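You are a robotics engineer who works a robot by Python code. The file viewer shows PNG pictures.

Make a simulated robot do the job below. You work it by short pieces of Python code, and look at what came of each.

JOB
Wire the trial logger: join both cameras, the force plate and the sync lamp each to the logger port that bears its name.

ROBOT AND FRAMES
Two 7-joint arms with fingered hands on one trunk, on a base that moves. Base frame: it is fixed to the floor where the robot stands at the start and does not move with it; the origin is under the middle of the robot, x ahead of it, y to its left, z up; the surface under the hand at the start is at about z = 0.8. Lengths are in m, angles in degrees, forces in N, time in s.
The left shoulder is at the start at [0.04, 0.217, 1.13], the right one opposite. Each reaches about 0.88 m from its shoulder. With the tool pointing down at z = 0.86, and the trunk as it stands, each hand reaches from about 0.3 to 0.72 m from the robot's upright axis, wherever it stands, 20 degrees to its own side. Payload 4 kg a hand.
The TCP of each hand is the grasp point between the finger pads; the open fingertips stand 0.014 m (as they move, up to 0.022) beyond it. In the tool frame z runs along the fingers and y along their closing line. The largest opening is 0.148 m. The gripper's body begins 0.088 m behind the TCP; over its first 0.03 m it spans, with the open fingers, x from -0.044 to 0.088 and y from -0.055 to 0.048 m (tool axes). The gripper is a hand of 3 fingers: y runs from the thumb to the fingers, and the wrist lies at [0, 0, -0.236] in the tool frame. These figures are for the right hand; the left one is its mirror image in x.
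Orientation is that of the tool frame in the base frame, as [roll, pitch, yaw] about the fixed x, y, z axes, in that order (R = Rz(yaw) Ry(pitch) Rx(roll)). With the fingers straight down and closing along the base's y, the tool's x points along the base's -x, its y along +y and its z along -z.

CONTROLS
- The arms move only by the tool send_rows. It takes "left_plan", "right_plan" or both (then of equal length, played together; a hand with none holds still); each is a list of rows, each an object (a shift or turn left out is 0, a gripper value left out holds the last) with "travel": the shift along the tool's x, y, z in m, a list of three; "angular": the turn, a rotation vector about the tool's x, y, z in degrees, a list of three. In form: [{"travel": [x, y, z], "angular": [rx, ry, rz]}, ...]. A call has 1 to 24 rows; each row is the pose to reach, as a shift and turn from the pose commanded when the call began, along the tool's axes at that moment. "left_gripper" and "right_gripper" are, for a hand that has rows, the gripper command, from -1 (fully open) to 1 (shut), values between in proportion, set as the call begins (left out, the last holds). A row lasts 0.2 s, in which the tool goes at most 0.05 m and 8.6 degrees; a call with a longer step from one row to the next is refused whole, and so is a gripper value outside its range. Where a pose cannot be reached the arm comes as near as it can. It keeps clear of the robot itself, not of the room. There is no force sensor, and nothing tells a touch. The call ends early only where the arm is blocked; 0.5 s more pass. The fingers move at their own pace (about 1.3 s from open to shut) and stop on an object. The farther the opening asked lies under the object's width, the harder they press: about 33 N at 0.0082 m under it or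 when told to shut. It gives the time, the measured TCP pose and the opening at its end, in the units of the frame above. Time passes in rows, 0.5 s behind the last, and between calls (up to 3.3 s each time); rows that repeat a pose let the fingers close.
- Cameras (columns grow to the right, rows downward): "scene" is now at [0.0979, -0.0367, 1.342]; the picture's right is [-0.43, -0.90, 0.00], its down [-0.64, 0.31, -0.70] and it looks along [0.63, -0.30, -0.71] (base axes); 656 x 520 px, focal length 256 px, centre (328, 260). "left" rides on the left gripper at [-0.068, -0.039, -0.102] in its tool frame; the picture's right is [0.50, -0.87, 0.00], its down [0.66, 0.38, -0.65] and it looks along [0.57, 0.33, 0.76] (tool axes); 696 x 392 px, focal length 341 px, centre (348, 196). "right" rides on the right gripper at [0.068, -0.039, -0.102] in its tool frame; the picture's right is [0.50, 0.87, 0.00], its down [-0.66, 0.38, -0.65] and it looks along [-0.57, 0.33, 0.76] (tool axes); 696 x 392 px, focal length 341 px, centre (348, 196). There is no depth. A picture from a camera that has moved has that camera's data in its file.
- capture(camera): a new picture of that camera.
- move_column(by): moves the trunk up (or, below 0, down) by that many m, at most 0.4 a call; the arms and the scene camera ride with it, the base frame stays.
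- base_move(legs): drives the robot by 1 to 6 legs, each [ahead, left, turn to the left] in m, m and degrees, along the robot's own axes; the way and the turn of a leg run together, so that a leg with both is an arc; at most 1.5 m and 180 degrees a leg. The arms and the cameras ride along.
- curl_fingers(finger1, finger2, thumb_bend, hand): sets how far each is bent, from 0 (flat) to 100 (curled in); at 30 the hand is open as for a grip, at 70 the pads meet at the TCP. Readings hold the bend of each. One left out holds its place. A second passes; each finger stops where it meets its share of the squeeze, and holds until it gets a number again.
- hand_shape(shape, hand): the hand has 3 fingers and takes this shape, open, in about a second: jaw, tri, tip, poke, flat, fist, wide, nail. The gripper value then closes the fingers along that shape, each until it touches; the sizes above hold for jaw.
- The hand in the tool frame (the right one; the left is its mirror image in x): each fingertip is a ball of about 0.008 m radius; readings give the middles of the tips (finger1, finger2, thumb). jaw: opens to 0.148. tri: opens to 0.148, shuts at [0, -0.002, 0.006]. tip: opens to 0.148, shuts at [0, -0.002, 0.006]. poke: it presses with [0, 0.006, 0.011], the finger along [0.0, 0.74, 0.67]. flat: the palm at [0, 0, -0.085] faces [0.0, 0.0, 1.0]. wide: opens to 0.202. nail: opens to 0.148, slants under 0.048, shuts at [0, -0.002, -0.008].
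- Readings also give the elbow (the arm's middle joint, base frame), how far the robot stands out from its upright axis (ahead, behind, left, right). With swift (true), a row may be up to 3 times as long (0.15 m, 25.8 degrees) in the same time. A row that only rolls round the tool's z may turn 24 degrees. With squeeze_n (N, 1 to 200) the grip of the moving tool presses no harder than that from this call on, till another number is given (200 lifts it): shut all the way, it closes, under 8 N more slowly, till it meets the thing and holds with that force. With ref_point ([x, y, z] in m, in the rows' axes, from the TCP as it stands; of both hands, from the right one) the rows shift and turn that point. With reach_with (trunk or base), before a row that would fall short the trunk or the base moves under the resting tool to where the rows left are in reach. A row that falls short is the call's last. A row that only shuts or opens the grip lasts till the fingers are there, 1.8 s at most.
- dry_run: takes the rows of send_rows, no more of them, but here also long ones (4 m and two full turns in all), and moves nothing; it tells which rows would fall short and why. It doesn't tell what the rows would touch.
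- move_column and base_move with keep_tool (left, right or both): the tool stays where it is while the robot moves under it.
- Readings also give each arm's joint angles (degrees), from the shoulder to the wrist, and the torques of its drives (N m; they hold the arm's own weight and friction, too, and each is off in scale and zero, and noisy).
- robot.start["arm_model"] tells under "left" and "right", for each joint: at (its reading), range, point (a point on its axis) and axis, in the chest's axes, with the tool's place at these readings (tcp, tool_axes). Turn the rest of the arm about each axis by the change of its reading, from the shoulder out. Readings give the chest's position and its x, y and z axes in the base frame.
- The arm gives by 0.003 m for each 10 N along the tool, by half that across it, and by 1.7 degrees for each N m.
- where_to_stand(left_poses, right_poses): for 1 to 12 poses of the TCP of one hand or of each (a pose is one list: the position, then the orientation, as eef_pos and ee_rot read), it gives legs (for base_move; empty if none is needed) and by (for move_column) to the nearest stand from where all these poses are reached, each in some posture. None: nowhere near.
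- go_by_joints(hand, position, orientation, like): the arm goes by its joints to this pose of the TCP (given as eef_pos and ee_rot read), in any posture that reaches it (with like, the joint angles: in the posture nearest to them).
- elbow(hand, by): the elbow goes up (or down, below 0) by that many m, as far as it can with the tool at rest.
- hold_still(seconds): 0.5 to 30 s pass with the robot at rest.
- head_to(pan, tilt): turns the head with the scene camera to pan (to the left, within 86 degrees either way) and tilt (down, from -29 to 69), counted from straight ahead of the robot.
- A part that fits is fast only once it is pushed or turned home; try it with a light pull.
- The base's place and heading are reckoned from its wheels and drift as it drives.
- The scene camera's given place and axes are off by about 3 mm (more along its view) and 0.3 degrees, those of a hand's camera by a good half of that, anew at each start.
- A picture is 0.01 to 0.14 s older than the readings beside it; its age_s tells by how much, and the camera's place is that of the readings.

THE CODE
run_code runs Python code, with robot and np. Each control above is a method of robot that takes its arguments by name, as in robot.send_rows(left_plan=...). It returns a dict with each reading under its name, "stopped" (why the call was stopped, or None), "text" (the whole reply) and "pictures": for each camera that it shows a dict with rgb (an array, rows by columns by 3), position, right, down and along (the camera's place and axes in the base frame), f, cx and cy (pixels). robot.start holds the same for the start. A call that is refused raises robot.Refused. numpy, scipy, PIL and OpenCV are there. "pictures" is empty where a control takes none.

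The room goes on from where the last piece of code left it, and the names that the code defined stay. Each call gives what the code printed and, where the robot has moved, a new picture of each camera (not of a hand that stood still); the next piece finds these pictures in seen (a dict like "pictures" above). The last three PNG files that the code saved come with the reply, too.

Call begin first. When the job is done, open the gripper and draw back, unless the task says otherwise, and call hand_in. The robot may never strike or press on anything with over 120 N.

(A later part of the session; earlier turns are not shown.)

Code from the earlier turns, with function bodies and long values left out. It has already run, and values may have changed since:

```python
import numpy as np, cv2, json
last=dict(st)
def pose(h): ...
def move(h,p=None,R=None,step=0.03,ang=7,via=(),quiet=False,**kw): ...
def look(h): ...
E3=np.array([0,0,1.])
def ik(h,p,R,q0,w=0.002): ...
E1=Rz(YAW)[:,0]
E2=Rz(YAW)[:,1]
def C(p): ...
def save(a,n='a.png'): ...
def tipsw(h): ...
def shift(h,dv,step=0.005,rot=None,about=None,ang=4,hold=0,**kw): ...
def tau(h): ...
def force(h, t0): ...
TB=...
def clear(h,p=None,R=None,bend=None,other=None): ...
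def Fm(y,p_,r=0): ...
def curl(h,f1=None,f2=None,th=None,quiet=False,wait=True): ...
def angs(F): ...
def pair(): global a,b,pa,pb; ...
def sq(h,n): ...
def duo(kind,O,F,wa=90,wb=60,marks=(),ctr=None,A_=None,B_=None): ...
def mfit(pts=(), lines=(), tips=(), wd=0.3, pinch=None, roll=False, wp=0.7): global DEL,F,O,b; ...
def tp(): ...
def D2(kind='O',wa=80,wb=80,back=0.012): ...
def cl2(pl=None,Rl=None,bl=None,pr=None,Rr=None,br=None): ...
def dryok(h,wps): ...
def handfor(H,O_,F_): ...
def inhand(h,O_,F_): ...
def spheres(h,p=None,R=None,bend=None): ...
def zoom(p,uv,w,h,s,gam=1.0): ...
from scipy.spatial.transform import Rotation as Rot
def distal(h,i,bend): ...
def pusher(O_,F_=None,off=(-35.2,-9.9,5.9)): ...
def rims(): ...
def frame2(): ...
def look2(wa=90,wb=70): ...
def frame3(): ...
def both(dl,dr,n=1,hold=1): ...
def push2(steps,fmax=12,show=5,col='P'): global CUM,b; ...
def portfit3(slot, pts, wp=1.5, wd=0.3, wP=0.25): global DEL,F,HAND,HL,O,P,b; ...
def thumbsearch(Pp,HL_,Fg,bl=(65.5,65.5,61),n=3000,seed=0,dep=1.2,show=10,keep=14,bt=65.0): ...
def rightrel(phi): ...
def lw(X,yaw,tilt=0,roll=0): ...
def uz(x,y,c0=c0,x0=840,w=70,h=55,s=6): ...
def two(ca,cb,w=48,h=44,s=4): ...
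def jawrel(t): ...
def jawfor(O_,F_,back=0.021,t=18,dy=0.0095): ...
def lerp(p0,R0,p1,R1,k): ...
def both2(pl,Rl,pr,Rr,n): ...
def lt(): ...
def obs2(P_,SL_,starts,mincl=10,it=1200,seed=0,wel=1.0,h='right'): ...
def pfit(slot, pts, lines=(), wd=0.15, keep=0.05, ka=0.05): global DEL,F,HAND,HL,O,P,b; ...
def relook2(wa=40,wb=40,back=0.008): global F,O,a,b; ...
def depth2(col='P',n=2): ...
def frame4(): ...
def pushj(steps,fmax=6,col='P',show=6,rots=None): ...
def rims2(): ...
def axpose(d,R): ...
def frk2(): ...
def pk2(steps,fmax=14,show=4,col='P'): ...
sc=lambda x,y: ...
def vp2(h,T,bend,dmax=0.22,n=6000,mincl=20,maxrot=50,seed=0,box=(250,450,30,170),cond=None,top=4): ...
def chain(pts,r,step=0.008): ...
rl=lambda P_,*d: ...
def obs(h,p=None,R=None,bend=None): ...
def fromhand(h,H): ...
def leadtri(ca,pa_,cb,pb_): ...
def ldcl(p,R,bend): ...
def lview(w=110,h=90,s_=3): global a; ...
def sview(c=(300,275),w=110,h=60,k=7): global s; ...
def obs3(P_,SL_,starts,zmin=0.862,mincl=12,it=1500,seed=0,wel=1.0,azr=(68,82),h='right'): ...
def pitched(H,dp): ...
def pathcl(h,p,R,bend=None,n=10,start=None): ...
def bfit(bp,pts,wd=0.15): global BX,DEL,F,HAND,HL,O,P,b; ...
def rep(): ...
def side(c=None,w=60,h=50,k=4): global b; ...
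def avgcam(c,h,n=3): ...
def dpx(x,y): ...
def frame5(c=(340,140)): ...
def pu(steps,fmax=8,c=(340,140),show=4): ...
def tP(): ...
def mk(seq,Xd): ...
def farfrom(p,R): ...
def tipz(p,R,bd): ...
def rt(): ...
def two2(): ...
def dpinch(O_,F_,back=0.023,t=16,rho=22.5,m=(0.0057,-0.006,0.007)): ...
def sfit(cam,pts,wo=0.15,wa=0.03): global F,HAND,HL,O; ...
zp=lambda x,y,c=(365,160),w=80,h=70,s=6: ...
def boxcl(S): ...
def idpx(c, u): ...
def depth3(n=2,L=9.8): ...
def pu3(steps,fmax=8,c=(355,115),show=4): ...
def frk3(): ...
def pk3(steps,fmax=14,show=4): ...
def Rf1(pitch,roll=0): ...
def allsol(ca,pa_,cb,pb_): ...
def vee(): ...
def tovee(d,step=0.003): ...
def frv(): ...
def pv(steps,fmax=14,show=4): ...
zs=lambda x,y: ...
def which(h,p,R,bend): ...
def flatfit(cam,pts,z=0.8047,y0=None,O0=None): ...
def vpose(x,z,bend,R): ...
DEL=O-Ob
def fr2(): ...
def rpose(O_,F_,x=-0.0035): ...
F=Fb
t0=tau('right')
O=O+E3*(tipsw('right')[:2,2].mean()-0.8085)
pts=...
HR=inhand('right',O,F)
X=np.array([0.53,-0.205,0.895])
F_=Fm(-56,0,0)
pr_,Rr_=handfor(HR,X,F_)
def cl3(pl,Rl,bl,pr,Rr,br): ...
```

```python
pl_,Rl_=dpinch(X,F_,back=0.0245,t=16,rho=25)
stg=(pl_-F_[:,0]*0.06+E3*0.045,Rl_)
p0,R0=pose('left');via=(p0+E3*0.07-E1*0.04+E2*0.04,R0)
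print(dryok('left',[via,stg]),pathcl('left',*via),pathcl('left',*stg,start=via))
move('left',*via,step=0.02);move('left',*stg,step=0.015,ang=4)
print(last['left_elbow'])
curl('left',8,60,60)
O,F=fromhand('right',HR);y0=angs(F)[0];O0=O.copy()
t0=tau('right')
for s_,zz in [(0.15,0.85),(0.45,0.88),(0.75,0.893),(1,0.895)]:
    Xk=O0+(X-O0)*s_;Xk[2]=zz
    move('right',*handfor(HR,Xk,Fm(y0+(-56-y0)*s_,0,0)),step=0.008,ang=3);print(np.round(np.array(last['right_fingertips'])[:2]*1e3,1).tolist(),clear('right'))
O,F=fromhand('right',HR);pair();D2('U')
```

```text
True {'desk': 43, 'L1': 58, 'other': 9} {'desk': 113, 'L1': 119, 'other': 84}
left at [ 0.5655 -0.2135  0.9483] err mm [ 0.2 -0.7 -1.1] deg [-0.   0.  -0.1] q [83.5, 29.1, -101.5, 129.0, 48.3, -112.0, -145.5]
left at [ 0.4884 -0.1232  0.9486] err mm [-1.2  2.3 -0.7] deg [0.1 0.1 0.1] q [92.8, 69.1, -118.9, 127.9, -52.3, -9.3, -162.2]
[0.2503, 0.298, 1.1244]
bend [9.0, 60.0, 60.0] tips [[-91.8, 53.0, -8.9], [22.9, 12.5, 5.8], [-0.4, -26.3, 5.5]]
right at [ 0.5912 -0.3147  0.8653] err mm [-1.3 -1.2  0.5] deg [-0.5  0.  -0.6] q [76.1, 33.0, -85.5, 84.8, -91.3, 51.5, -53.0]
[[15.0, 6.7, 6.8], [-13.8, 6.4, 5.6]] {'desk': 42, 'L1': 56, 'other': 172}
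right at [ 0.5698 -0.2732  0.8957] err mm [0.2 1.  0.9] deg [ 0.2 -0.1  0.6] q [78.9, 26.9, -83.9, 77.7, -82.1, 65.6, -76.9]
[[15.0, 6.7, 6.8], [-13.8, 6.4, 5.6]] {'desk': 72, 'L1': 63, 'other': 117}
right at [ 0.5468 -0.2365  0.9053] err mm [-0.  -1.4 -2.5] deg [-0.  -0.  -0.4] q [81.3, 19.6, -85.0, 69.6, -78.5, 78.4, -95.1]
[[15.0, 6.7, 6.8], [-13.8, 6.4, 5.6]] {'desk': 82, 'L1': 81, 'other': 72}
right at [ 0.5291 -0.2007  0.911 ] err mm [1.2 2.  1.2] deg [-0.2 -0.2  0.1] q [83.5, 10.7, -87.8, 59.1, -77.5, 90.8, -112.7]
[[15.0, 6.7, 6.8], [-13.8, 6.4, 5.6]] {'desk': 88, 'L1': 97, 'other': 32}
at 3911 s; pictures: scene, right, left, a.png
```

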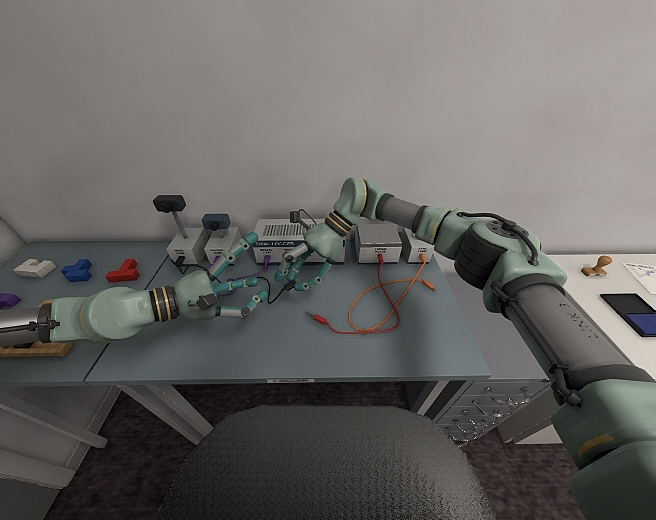

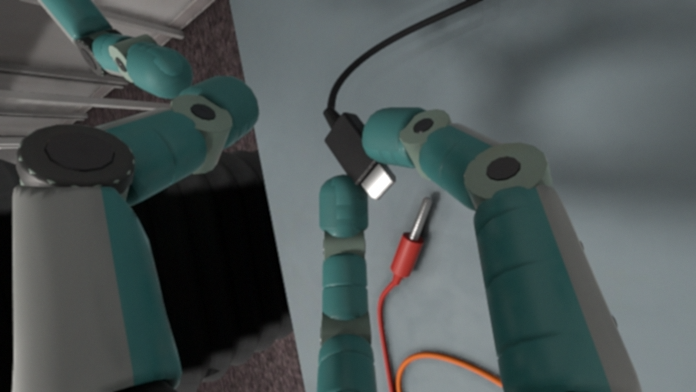

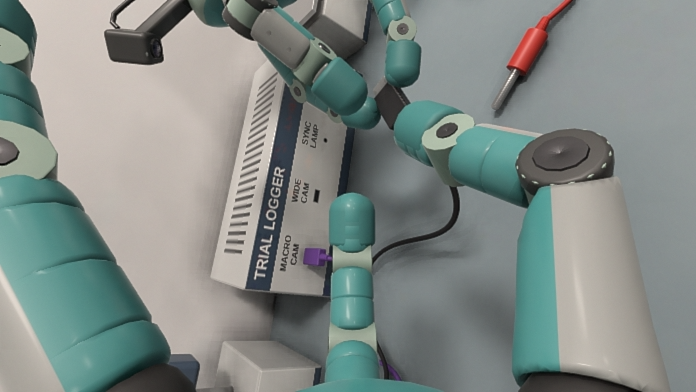

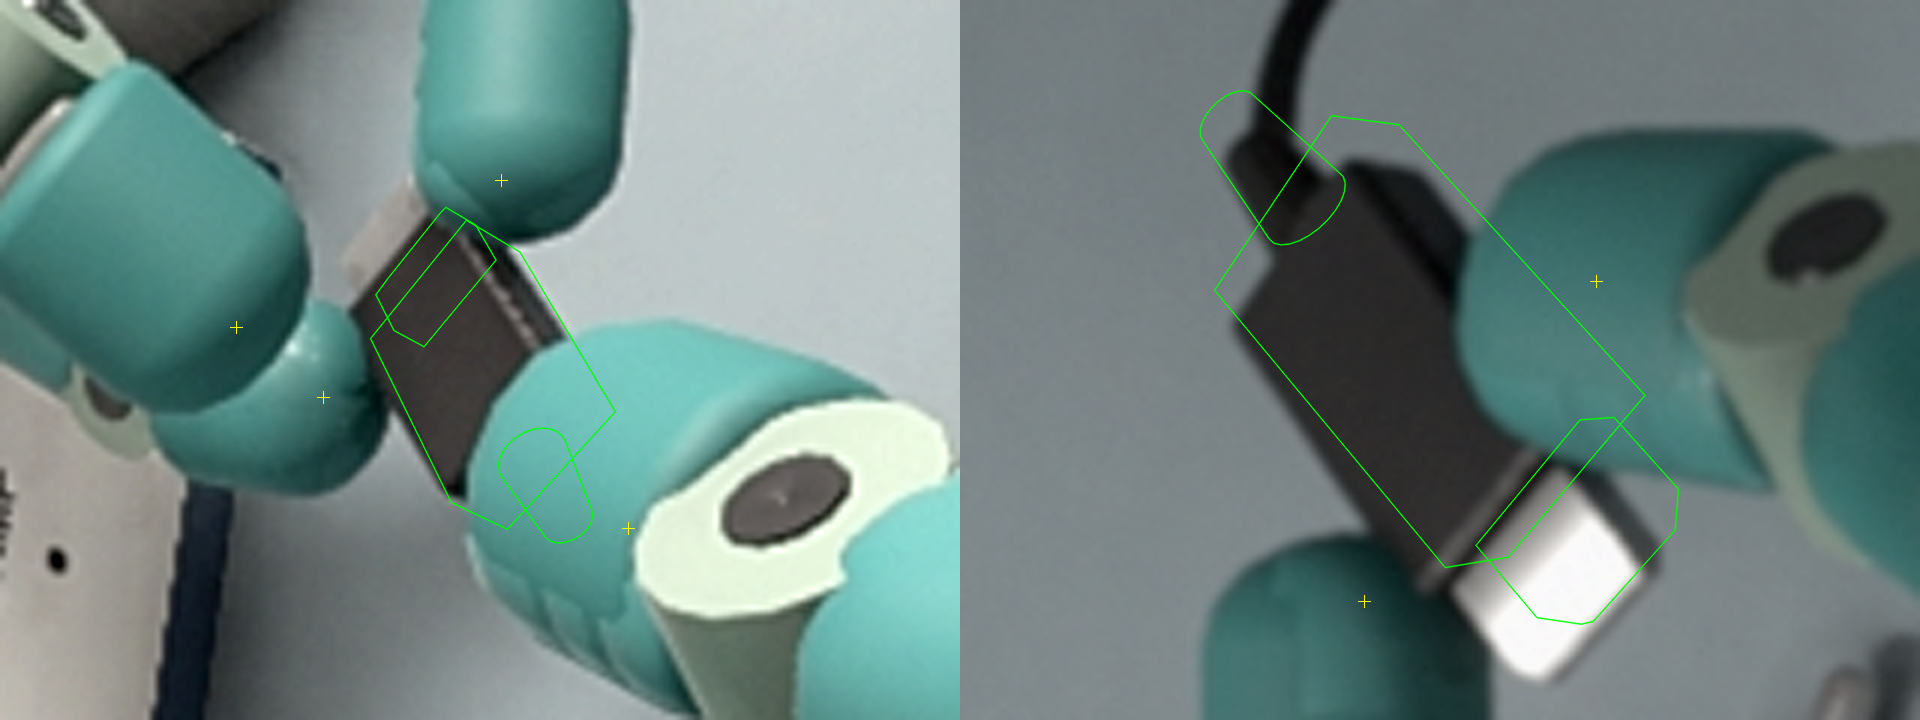

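```python
curl('right',None,None,61)
move('left',pl_-F_[:,0]*0.036+E3*0.008,Rl_,step=0.008,ang=3)
print(last['left_elbow'],cl2())
O,F=fromhand('right',HR);pair();D2('U')
```

```text
bend [65.0, 65.0, 60.0] tips [[14.4, 6.6, 5.4], [-13.8, 8.4, 6.7], [-0.6, -28.1, 5.4]]
left at [ 0.5015 -0.1467  0.9144] err mm [ 0.3 -0.2  2.1] deg [-0.1 -0.2  0.1] q [86.3, 63.0, -117.7, 123.5, -56.3, -14.9, -157.8]
[0.2816, 0.276, 1.1032] (np.float64(25.6), 35, 35)
at 3916 s; pictures: scene, right, left, a.png
```

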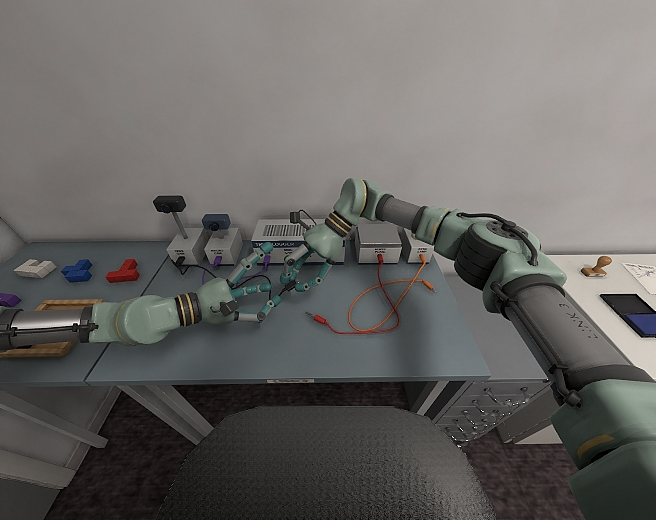

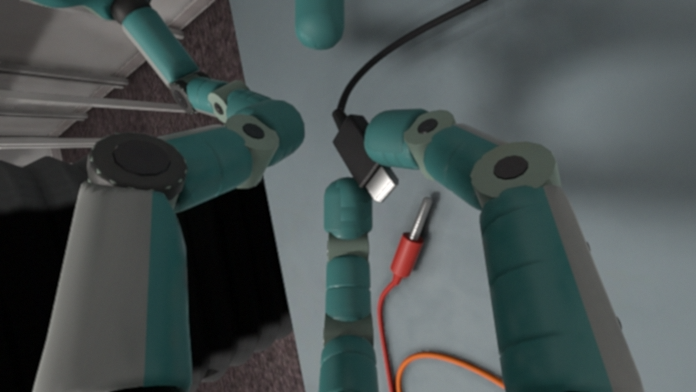

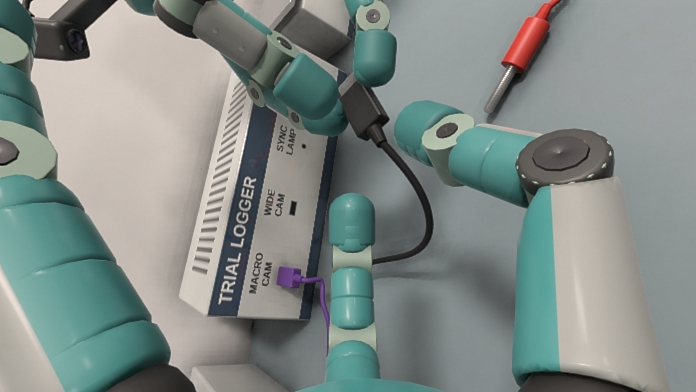

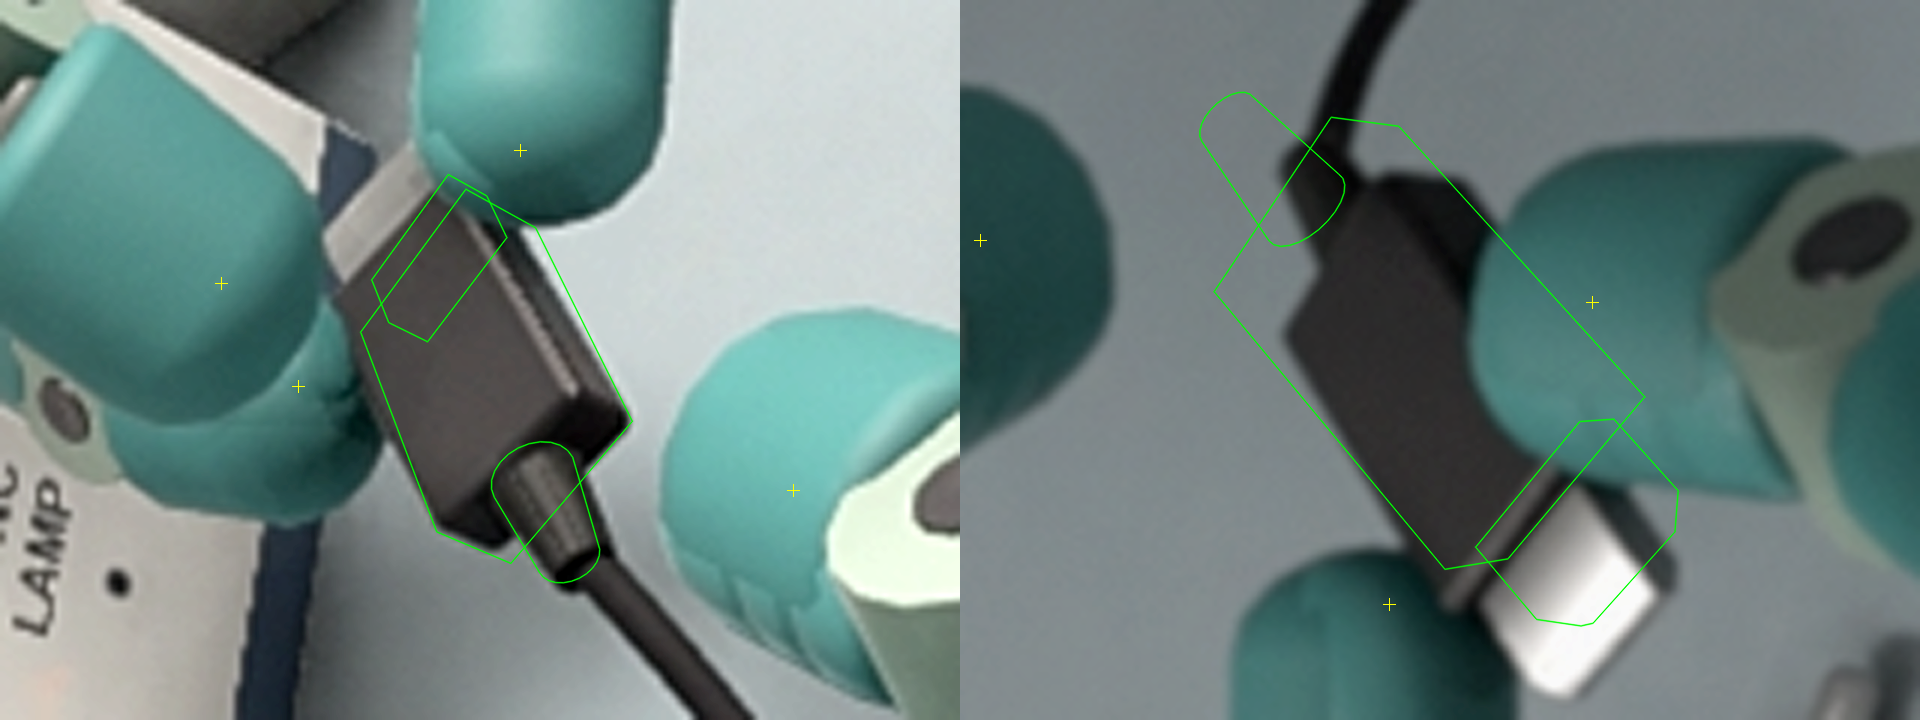

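```python
pts=[(440,188,(0,-7.5,3.6)),(333,293,(0,7.5,3.6)),(578,393,(-28,-7.5,3.5)),(632,422,(-28,-7.5,-3.5)),(436,528,(-28,7.5,3.6)),(497,550,(-28,7.5,-3.6)),(585,565,(-38,0,0),0.7),(322,235,(9.8,6,2.25)),
(1283,335,(-28,-7.5,3.6)),(1378,182,(-28,7.5,3.6)),(1465,182,(-28,7.5,-3.6)),(1443,606,(0,-7.5,3.6)),(1552,700,(9.8,-6,2.25)),(1657,592,(9.8,6,2.25)),(1308,152,(-38,0,0),0.6)]
mfit(pts,tips=[(540,125,0.5),(290,420,0.3),(190,290,0.3)],pinch='right',roll=True,wd=0.15)
HR=inhand('right',O,F);print(O,DEL)
for t_,rho in [(22,25),(28,25),(32,25)]:
    pl_,Rl_=dpinch(O,F,back=0.0235,t=t_,rho=rho);pr_,Rr_=pose('right')
    print(t_,cl3(pl_,Rl_,(8,63,63),pr_,Rr_,None),np.round(ik('left',pl_,Rl_,np.array(last['left_joint angles']))[0]),np.round(Rot.from_matrix(Rl_@pose('left')[1].T).as_rotvec(degrees=True)))
D2('U')
```

```text
d [0.2 2.1 0.8] dO [ 1.2 -1.8  3. ] ypr [-57.7  11.4   5.9] res [ 0.4 -2.2 -0.3  1.4 -0.5  0.9 -0.8  0.5  2.1 -0.5  1.1 -0.4  0.3 -0.2 -1.2 -1.8 -0.4 -1.7  0.4 -2.4 -1.7 -0.5  2.3  0.9  0.1  1.5  0.  -0.4 -0.1  1.1 -2.6
  3.6 -0.1 -0.8  0.8  0.8  1. ]
right tips [[-5.7, 15.6, 4.7], [-5.1, -12.7, 3.3], [-23.8, 0.9, 34.5]] 
left tips [[-21.4, 21.3, 128.1], [-64.1, 20.9, 13.2], [-60.8, -23.4, 21.8]]
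[ 0.5333 -0.2051  0.8959] [ 0.001   0.002  -0.0027]
22 (8, 0, 55) [  80.   56. -115.  117.  -66.  -24. -151.] [-2. -7. -1.]
28 (4, 0, 52) [  93.   52. -130.  119.  -52.  -27. -156.] [ 3. -5. -1.]
32 (0, 0, 49) [ 101.   48. -137.  121.  -45.  -29. -157.] [ 7. -3. -0.]
at 3916 s; pictures: a.png
```

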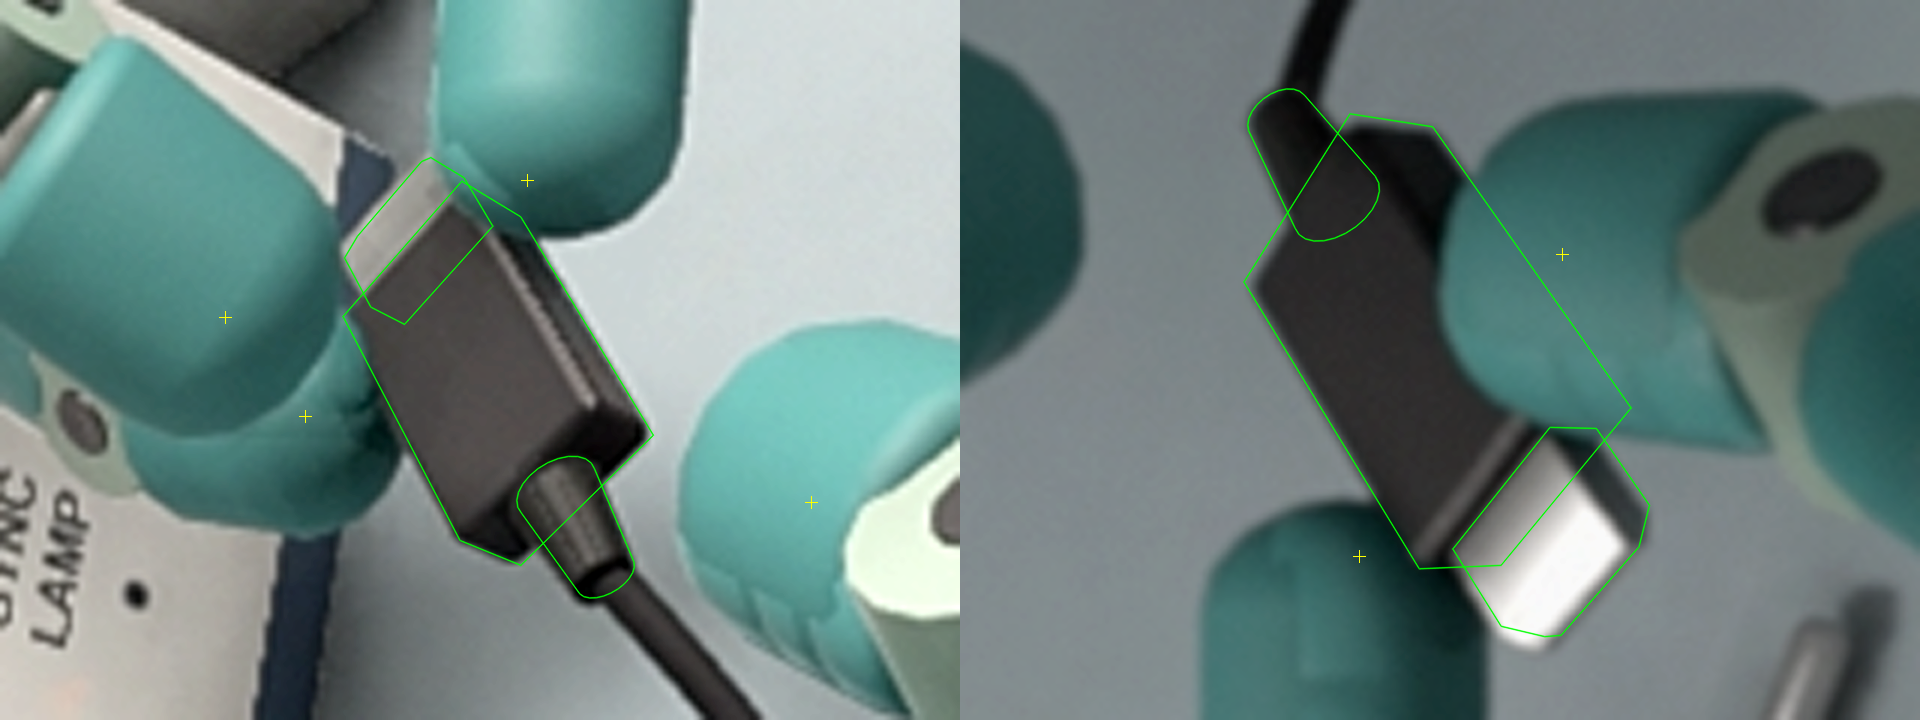

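```python
mm=(0.0057,-0.0035,0.0065)
pl_,Rl_=dpinch(O,F,back=0.0245,t=18,rho=25,m=mm)
print(cl3(pl_,Rl_,(8,61,61),pr_,Rr_,None),clear('left',pl_,Rl_),dryok('left',[(pl_-F[:,0]*0.02,Rl_),(pl_,Rl_)]))
curl('left',None,61.5,61.5)
move('left',pl_-F[:,0]*0.02,Rl_,step=0.006,ang=3)
move('left',pl_-F[:,0]*0.004,Rl_,step=0.004)
O,F=fromhand('right',HR);pair();D2('U');tp()
```

```text
(10, 3, 58) {'desk': 63, 'L1': 140, 'other': 6} True
bend [9.0, 61.0, 60.0] tips [[-91.8, 53.0, -8.9], [21.9, 12.0, 5.9], [-0.6, -23.5, 4.8]]
left at [ 0.5104 -0.1623  0.8951] err mm [-0.3 -1.1  0.7] deg [-0.2  0.  -0.4] q [68.1, 60.2, -104.3, 116.4, -85.8, -22.2, -138.4]
left at [ 0.5187 -0.1749  0.8971] err mm [ 0.9  0.3 -0.5] deg [ 0.3 -0.1  0.3] q [68.3, 58.0, -103.4, 116.1, -77.6, -21.4, -146.3]
right tips [[-5.8, 15.5, 4.8], [-5.2, -12.7, 3.3], [-24.0, 0.8, 34.5]] 
left tips [[-8.2, 10.1, 110.9], [-31.8, 21.6, -8.1], [-31.0, -20.1, -2.8]]
at 3921 s; pictures: scene, left, a.png
```

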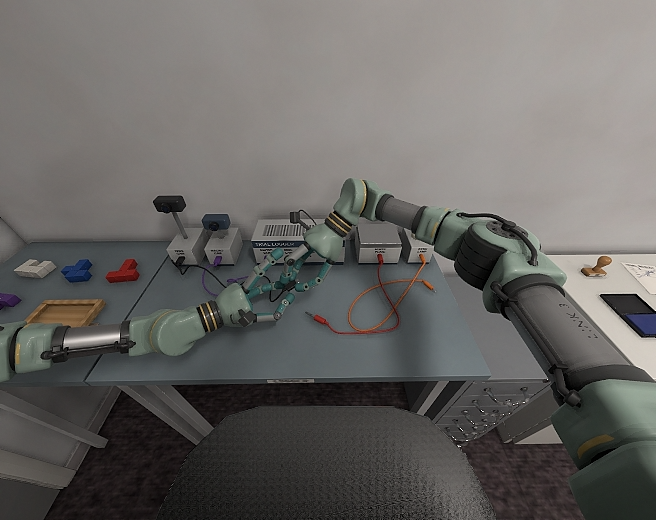

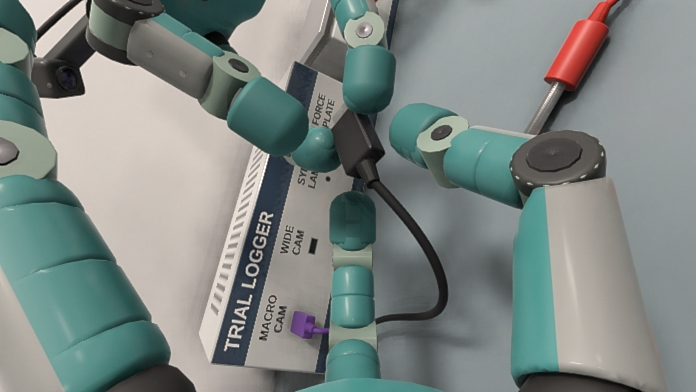

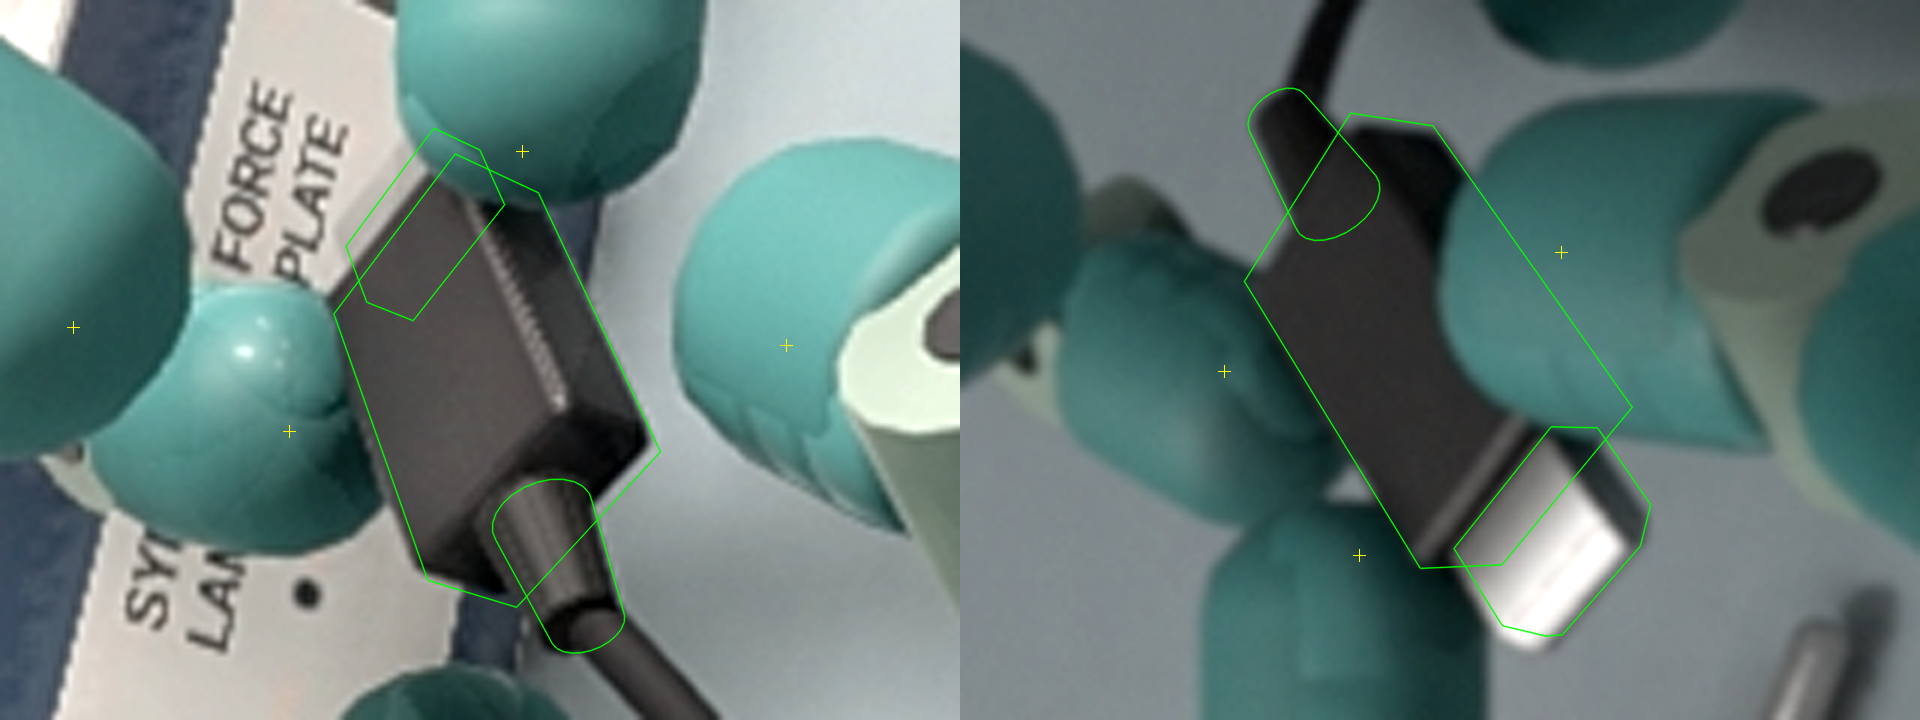

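```python
shift('left',F@np.array([0.005,0,0.0018]),step=0.003)
curl('left',None,65.3,64.2)
O,F=fromhand('right',HR);pair();D2('U');tp()
```

```text
bend [9.0, 65.0, 63.0] tips [[-91.8, 53.0, -8.9], [15.6, 9.0, 6.0], [0.3, -19.5, 5.8]]
right tips [[-5.7, 15.6, 4.8], [-5.1, -12.7, 3.4], [-23.8, 0.9, 34.6]] 
left tips [[-3.9, 10.4, 112.3], [-26.2, 16.2, -2.5], [-25.6, -16.1, -0.8]]
at 3928 s; pictures: scene, left, a.png
```

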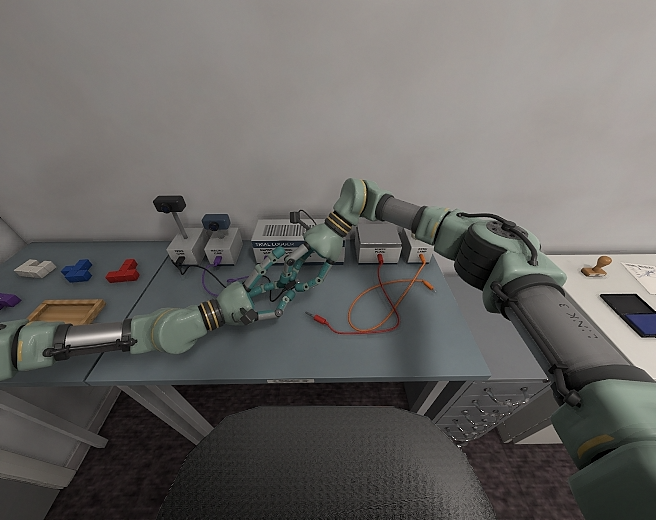

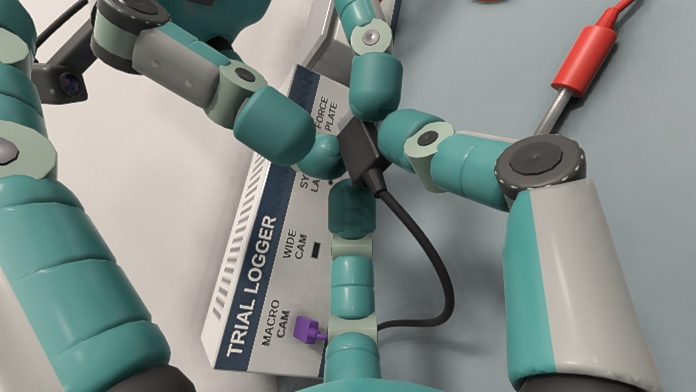

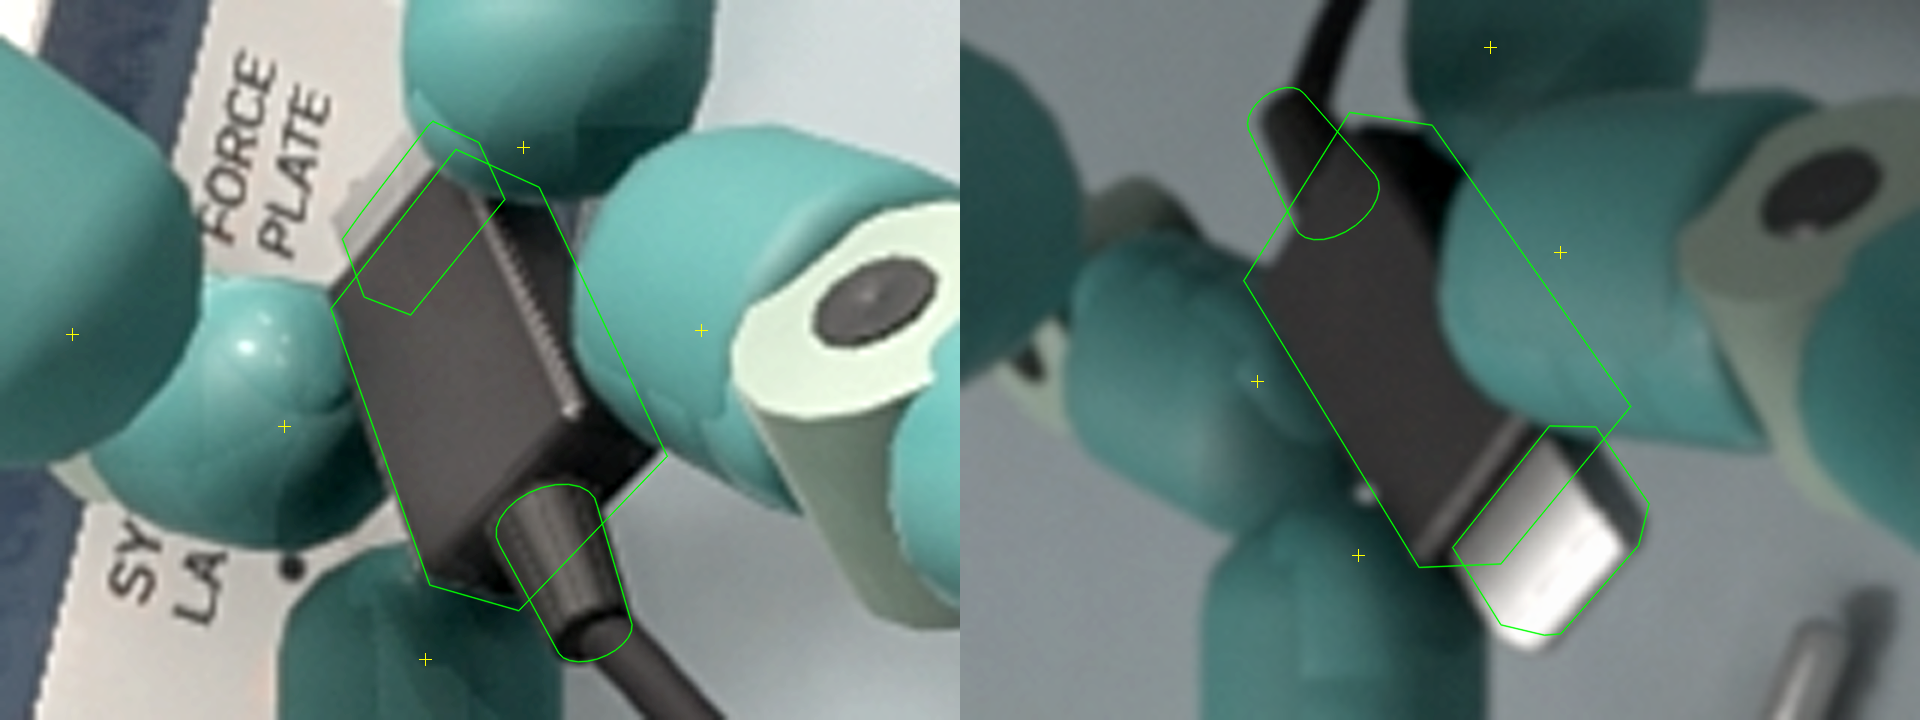

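```python
sq('left',16)
shift('left',F@np.array([0.0016,0,0.0005]),step=0.002)
curl('left',None,68,65);tp()
curl('left',None,72,65.8);tp()
O,F=fromhand('right',HR);pair();D2('U')
```

```text
bend [9.0, 66.0, 66.0] tips [[-91.8, 53.0, -8.9], [12.8, 6.2, 8.9], [-0.1, -18.9, 7.6]]
right tips [[-4.6, 13.7, 5.1], [-4.0, -14.5, 3.7], [-22.7, -1.0, 34.9]] 
left tips [[-0.6, 10.1, 113.1], [-19.7, 12.2, -1.3], [-20.4, -16.0, 0.0]]
bend [9.0, 68.0, 65.0] tips [[-91.8, 53.0, -8.9], [8.6, 7.9, 7.3], [-0.2, -19.2, 6.8]]
right tips [[-4.8, 14.2, 2.8], [-5.0, -13.9, 5.0], [-22.2, 0.3, 32.6]] 
left tips [[-2.0, 10.3, 112.7], [-21.3, 11.9, 3.2], [-22.8, -16.3, -0.0]]
at 3934 s; pictures: scene, right, a.png
```

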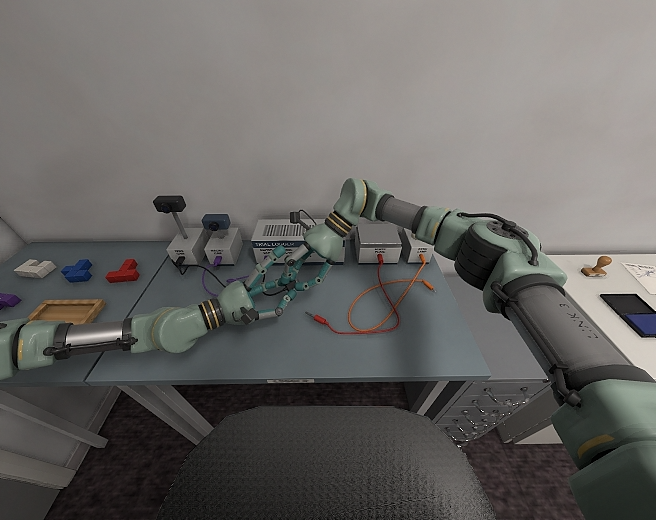

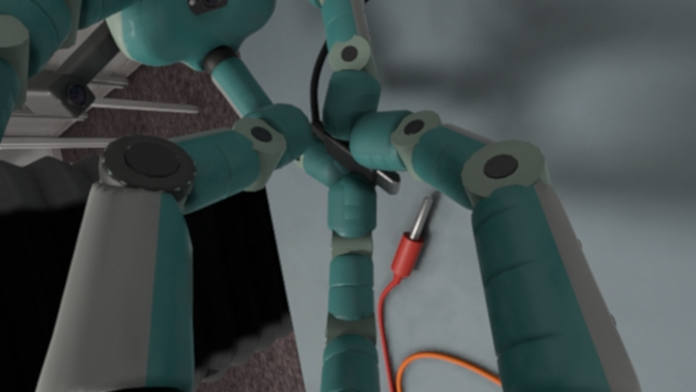

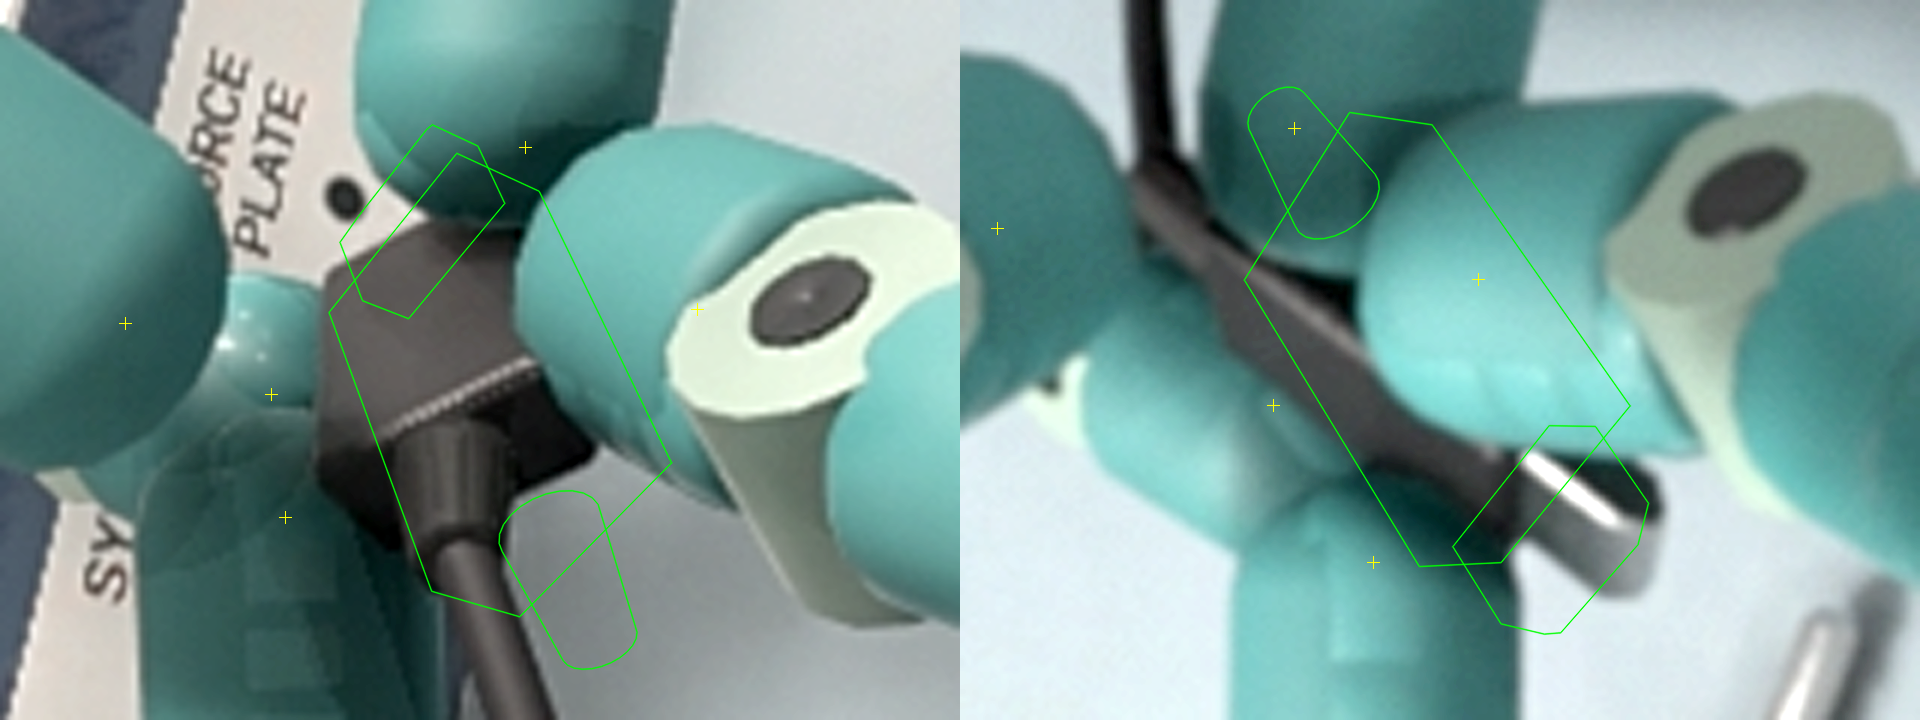

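```python
F=Fm(-58,-6,30)
pts=[(316,462,(-28,7.5,3.6)),(327,270,(0,7.5,3.6)),(597,450,(-28,-7.5,-3.6)),(385,548,(-28,7.5,-3.6),0.5),(470,555,(-38,0,0),0.7),
(1622,527,(9.8,6,2.25)),(1612,598,(9.8,-6,2.25)),(1660,485,(9.8,6,-2.25),0.5),(1492,452,(0,7.5,3.6)),(1235,258,(-28,7.5,3.6)),(1222,335,(-28,-7.5,3.6)),(1160,175,(-38,0,0),0.7)]
mfit(pts,lines=[(500,374,(0,0)),][:0],roll=True,wd=0.4)
print(np.round(np.array(last['left_fingertips'])*1e3,1),np.round(np.array(last['right_fingertips'])*1e3,1))
D2('U')
```

```text
d [ 5.3  1.2 12.9] dO [-1.5  3.   0.2] ypr [-47.6  -9.1  40.8] res [ 1.8 -1.6 -1.1  0.4  0.   2.7 -1.3 -0.1  0.6 -1.6  1.   1.  -1.5  1.3  0.6  0.5  2.9  0.2 -3.  -4.6 -0.   0.9 -0.3  1.5]
right tips [[-4.2, 26.0, 4.7], [-2.9, 2.9, 14.7], [-28.0, 27.5, 22.8]] 
left tips [[-38.4, 72.0, 77.5], [-20.9, 13.1, -3.3], [-19.8, -16.4, 0.1]]
[[-91.8  53.   -8.9]
 [ -1.5   8.4   3.3]
 [ -0.1 -21.1   7.1]] [[ 12.1   1.9   4.3]
 [-12.2   8.5   6. ]
 [ -0.1 -25.5   5.2]]
at 3934 s; pictures: a.png
```

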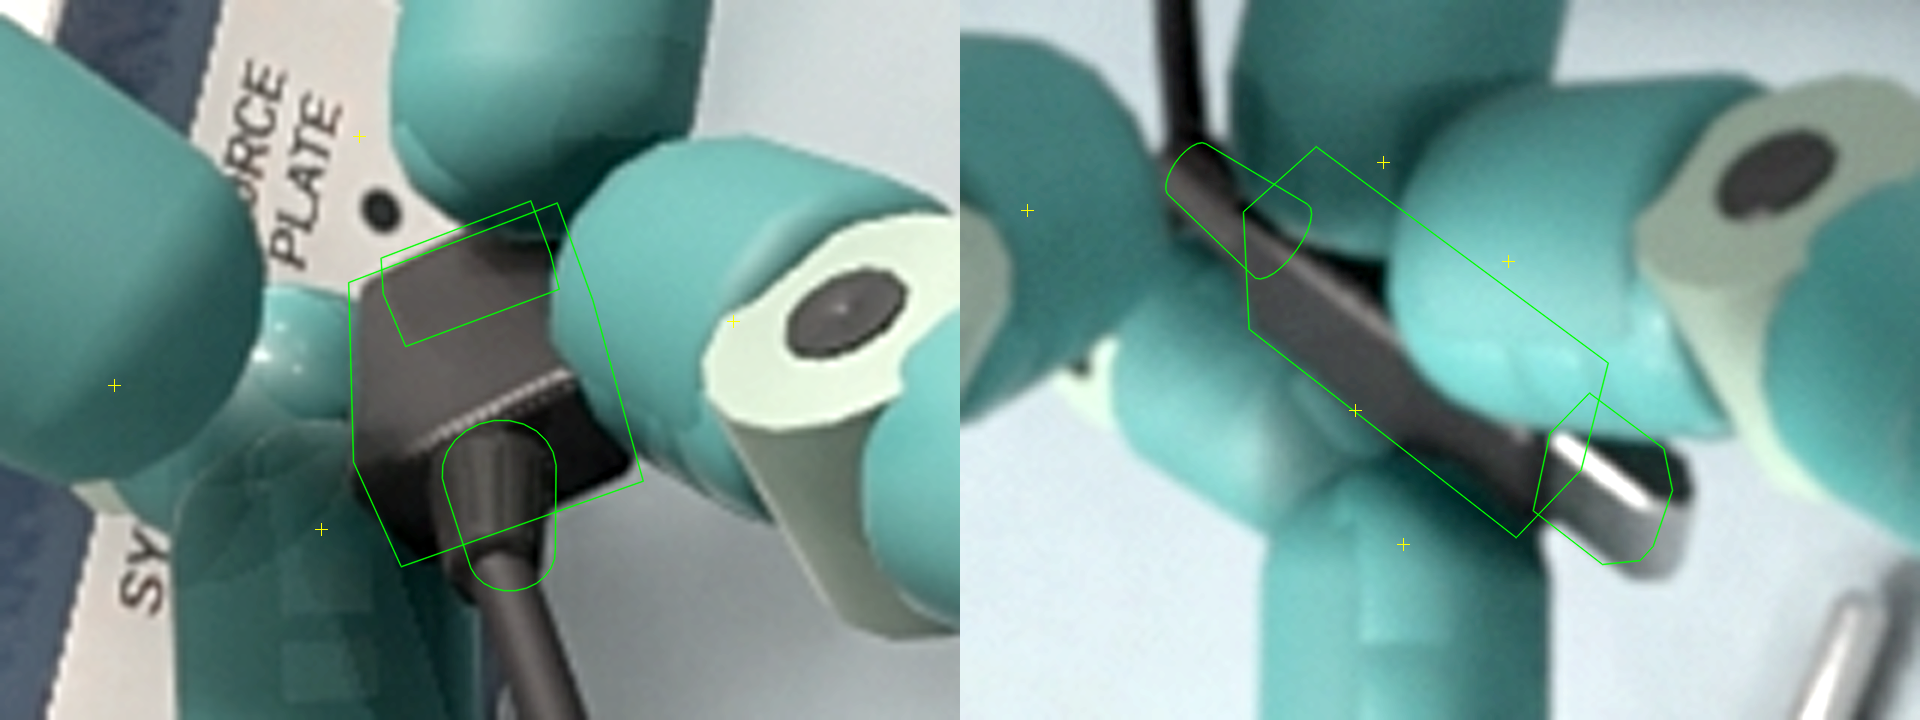

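```python
DEL=np.array([0.001,0.002,-0.002])
ims=[]
def fr2():
    l=C(look('left'));r=C(look('right'))
    return np.vstack([zoom(l,(355,150),60,55,4,gam=0.7),zoom(r,(355,150),60,55,4,gam=0.6)])
curl('right',64.5,64.5,None);ims.append(fr2())
curl('right',61,61,None);ims.append(fr2())
print(np.round(np.array(last['left_fingertips'])*1e3,1))
pr,Rr=pose('right');F0=Fm(-56,0,0)
shift('right',F0[:,0]*0.02+E3*0.006,step=0.005);ims.append(fr2())
save(np.hstack(ims),'b.png')
F=Fm(-52,-6,35);O=tipsw('left')[1:].mean(0)+F[:,0]*0.022
pair();D2('U')
```

```text
bend [64.0, 64.0, 62.0] tips [[18.2, 8.3, 5.2], [-16.1, 10.2, 5.7], [-0.1, -25.5, 5.2]]
bend [61.0, 61.0, 62.0] tips [[21.7, 11.1, 5.2], [-21.5, 11.9, 6.5], [-0.1, -25.5, 5.2]]
[[-91.8  53.   -8.9]
 [ -2.   10.6   2.7]
 [  1.1 -16.2   5.6]]
at 3943 s; pictures: scene, right, left, b.png, a.png
```

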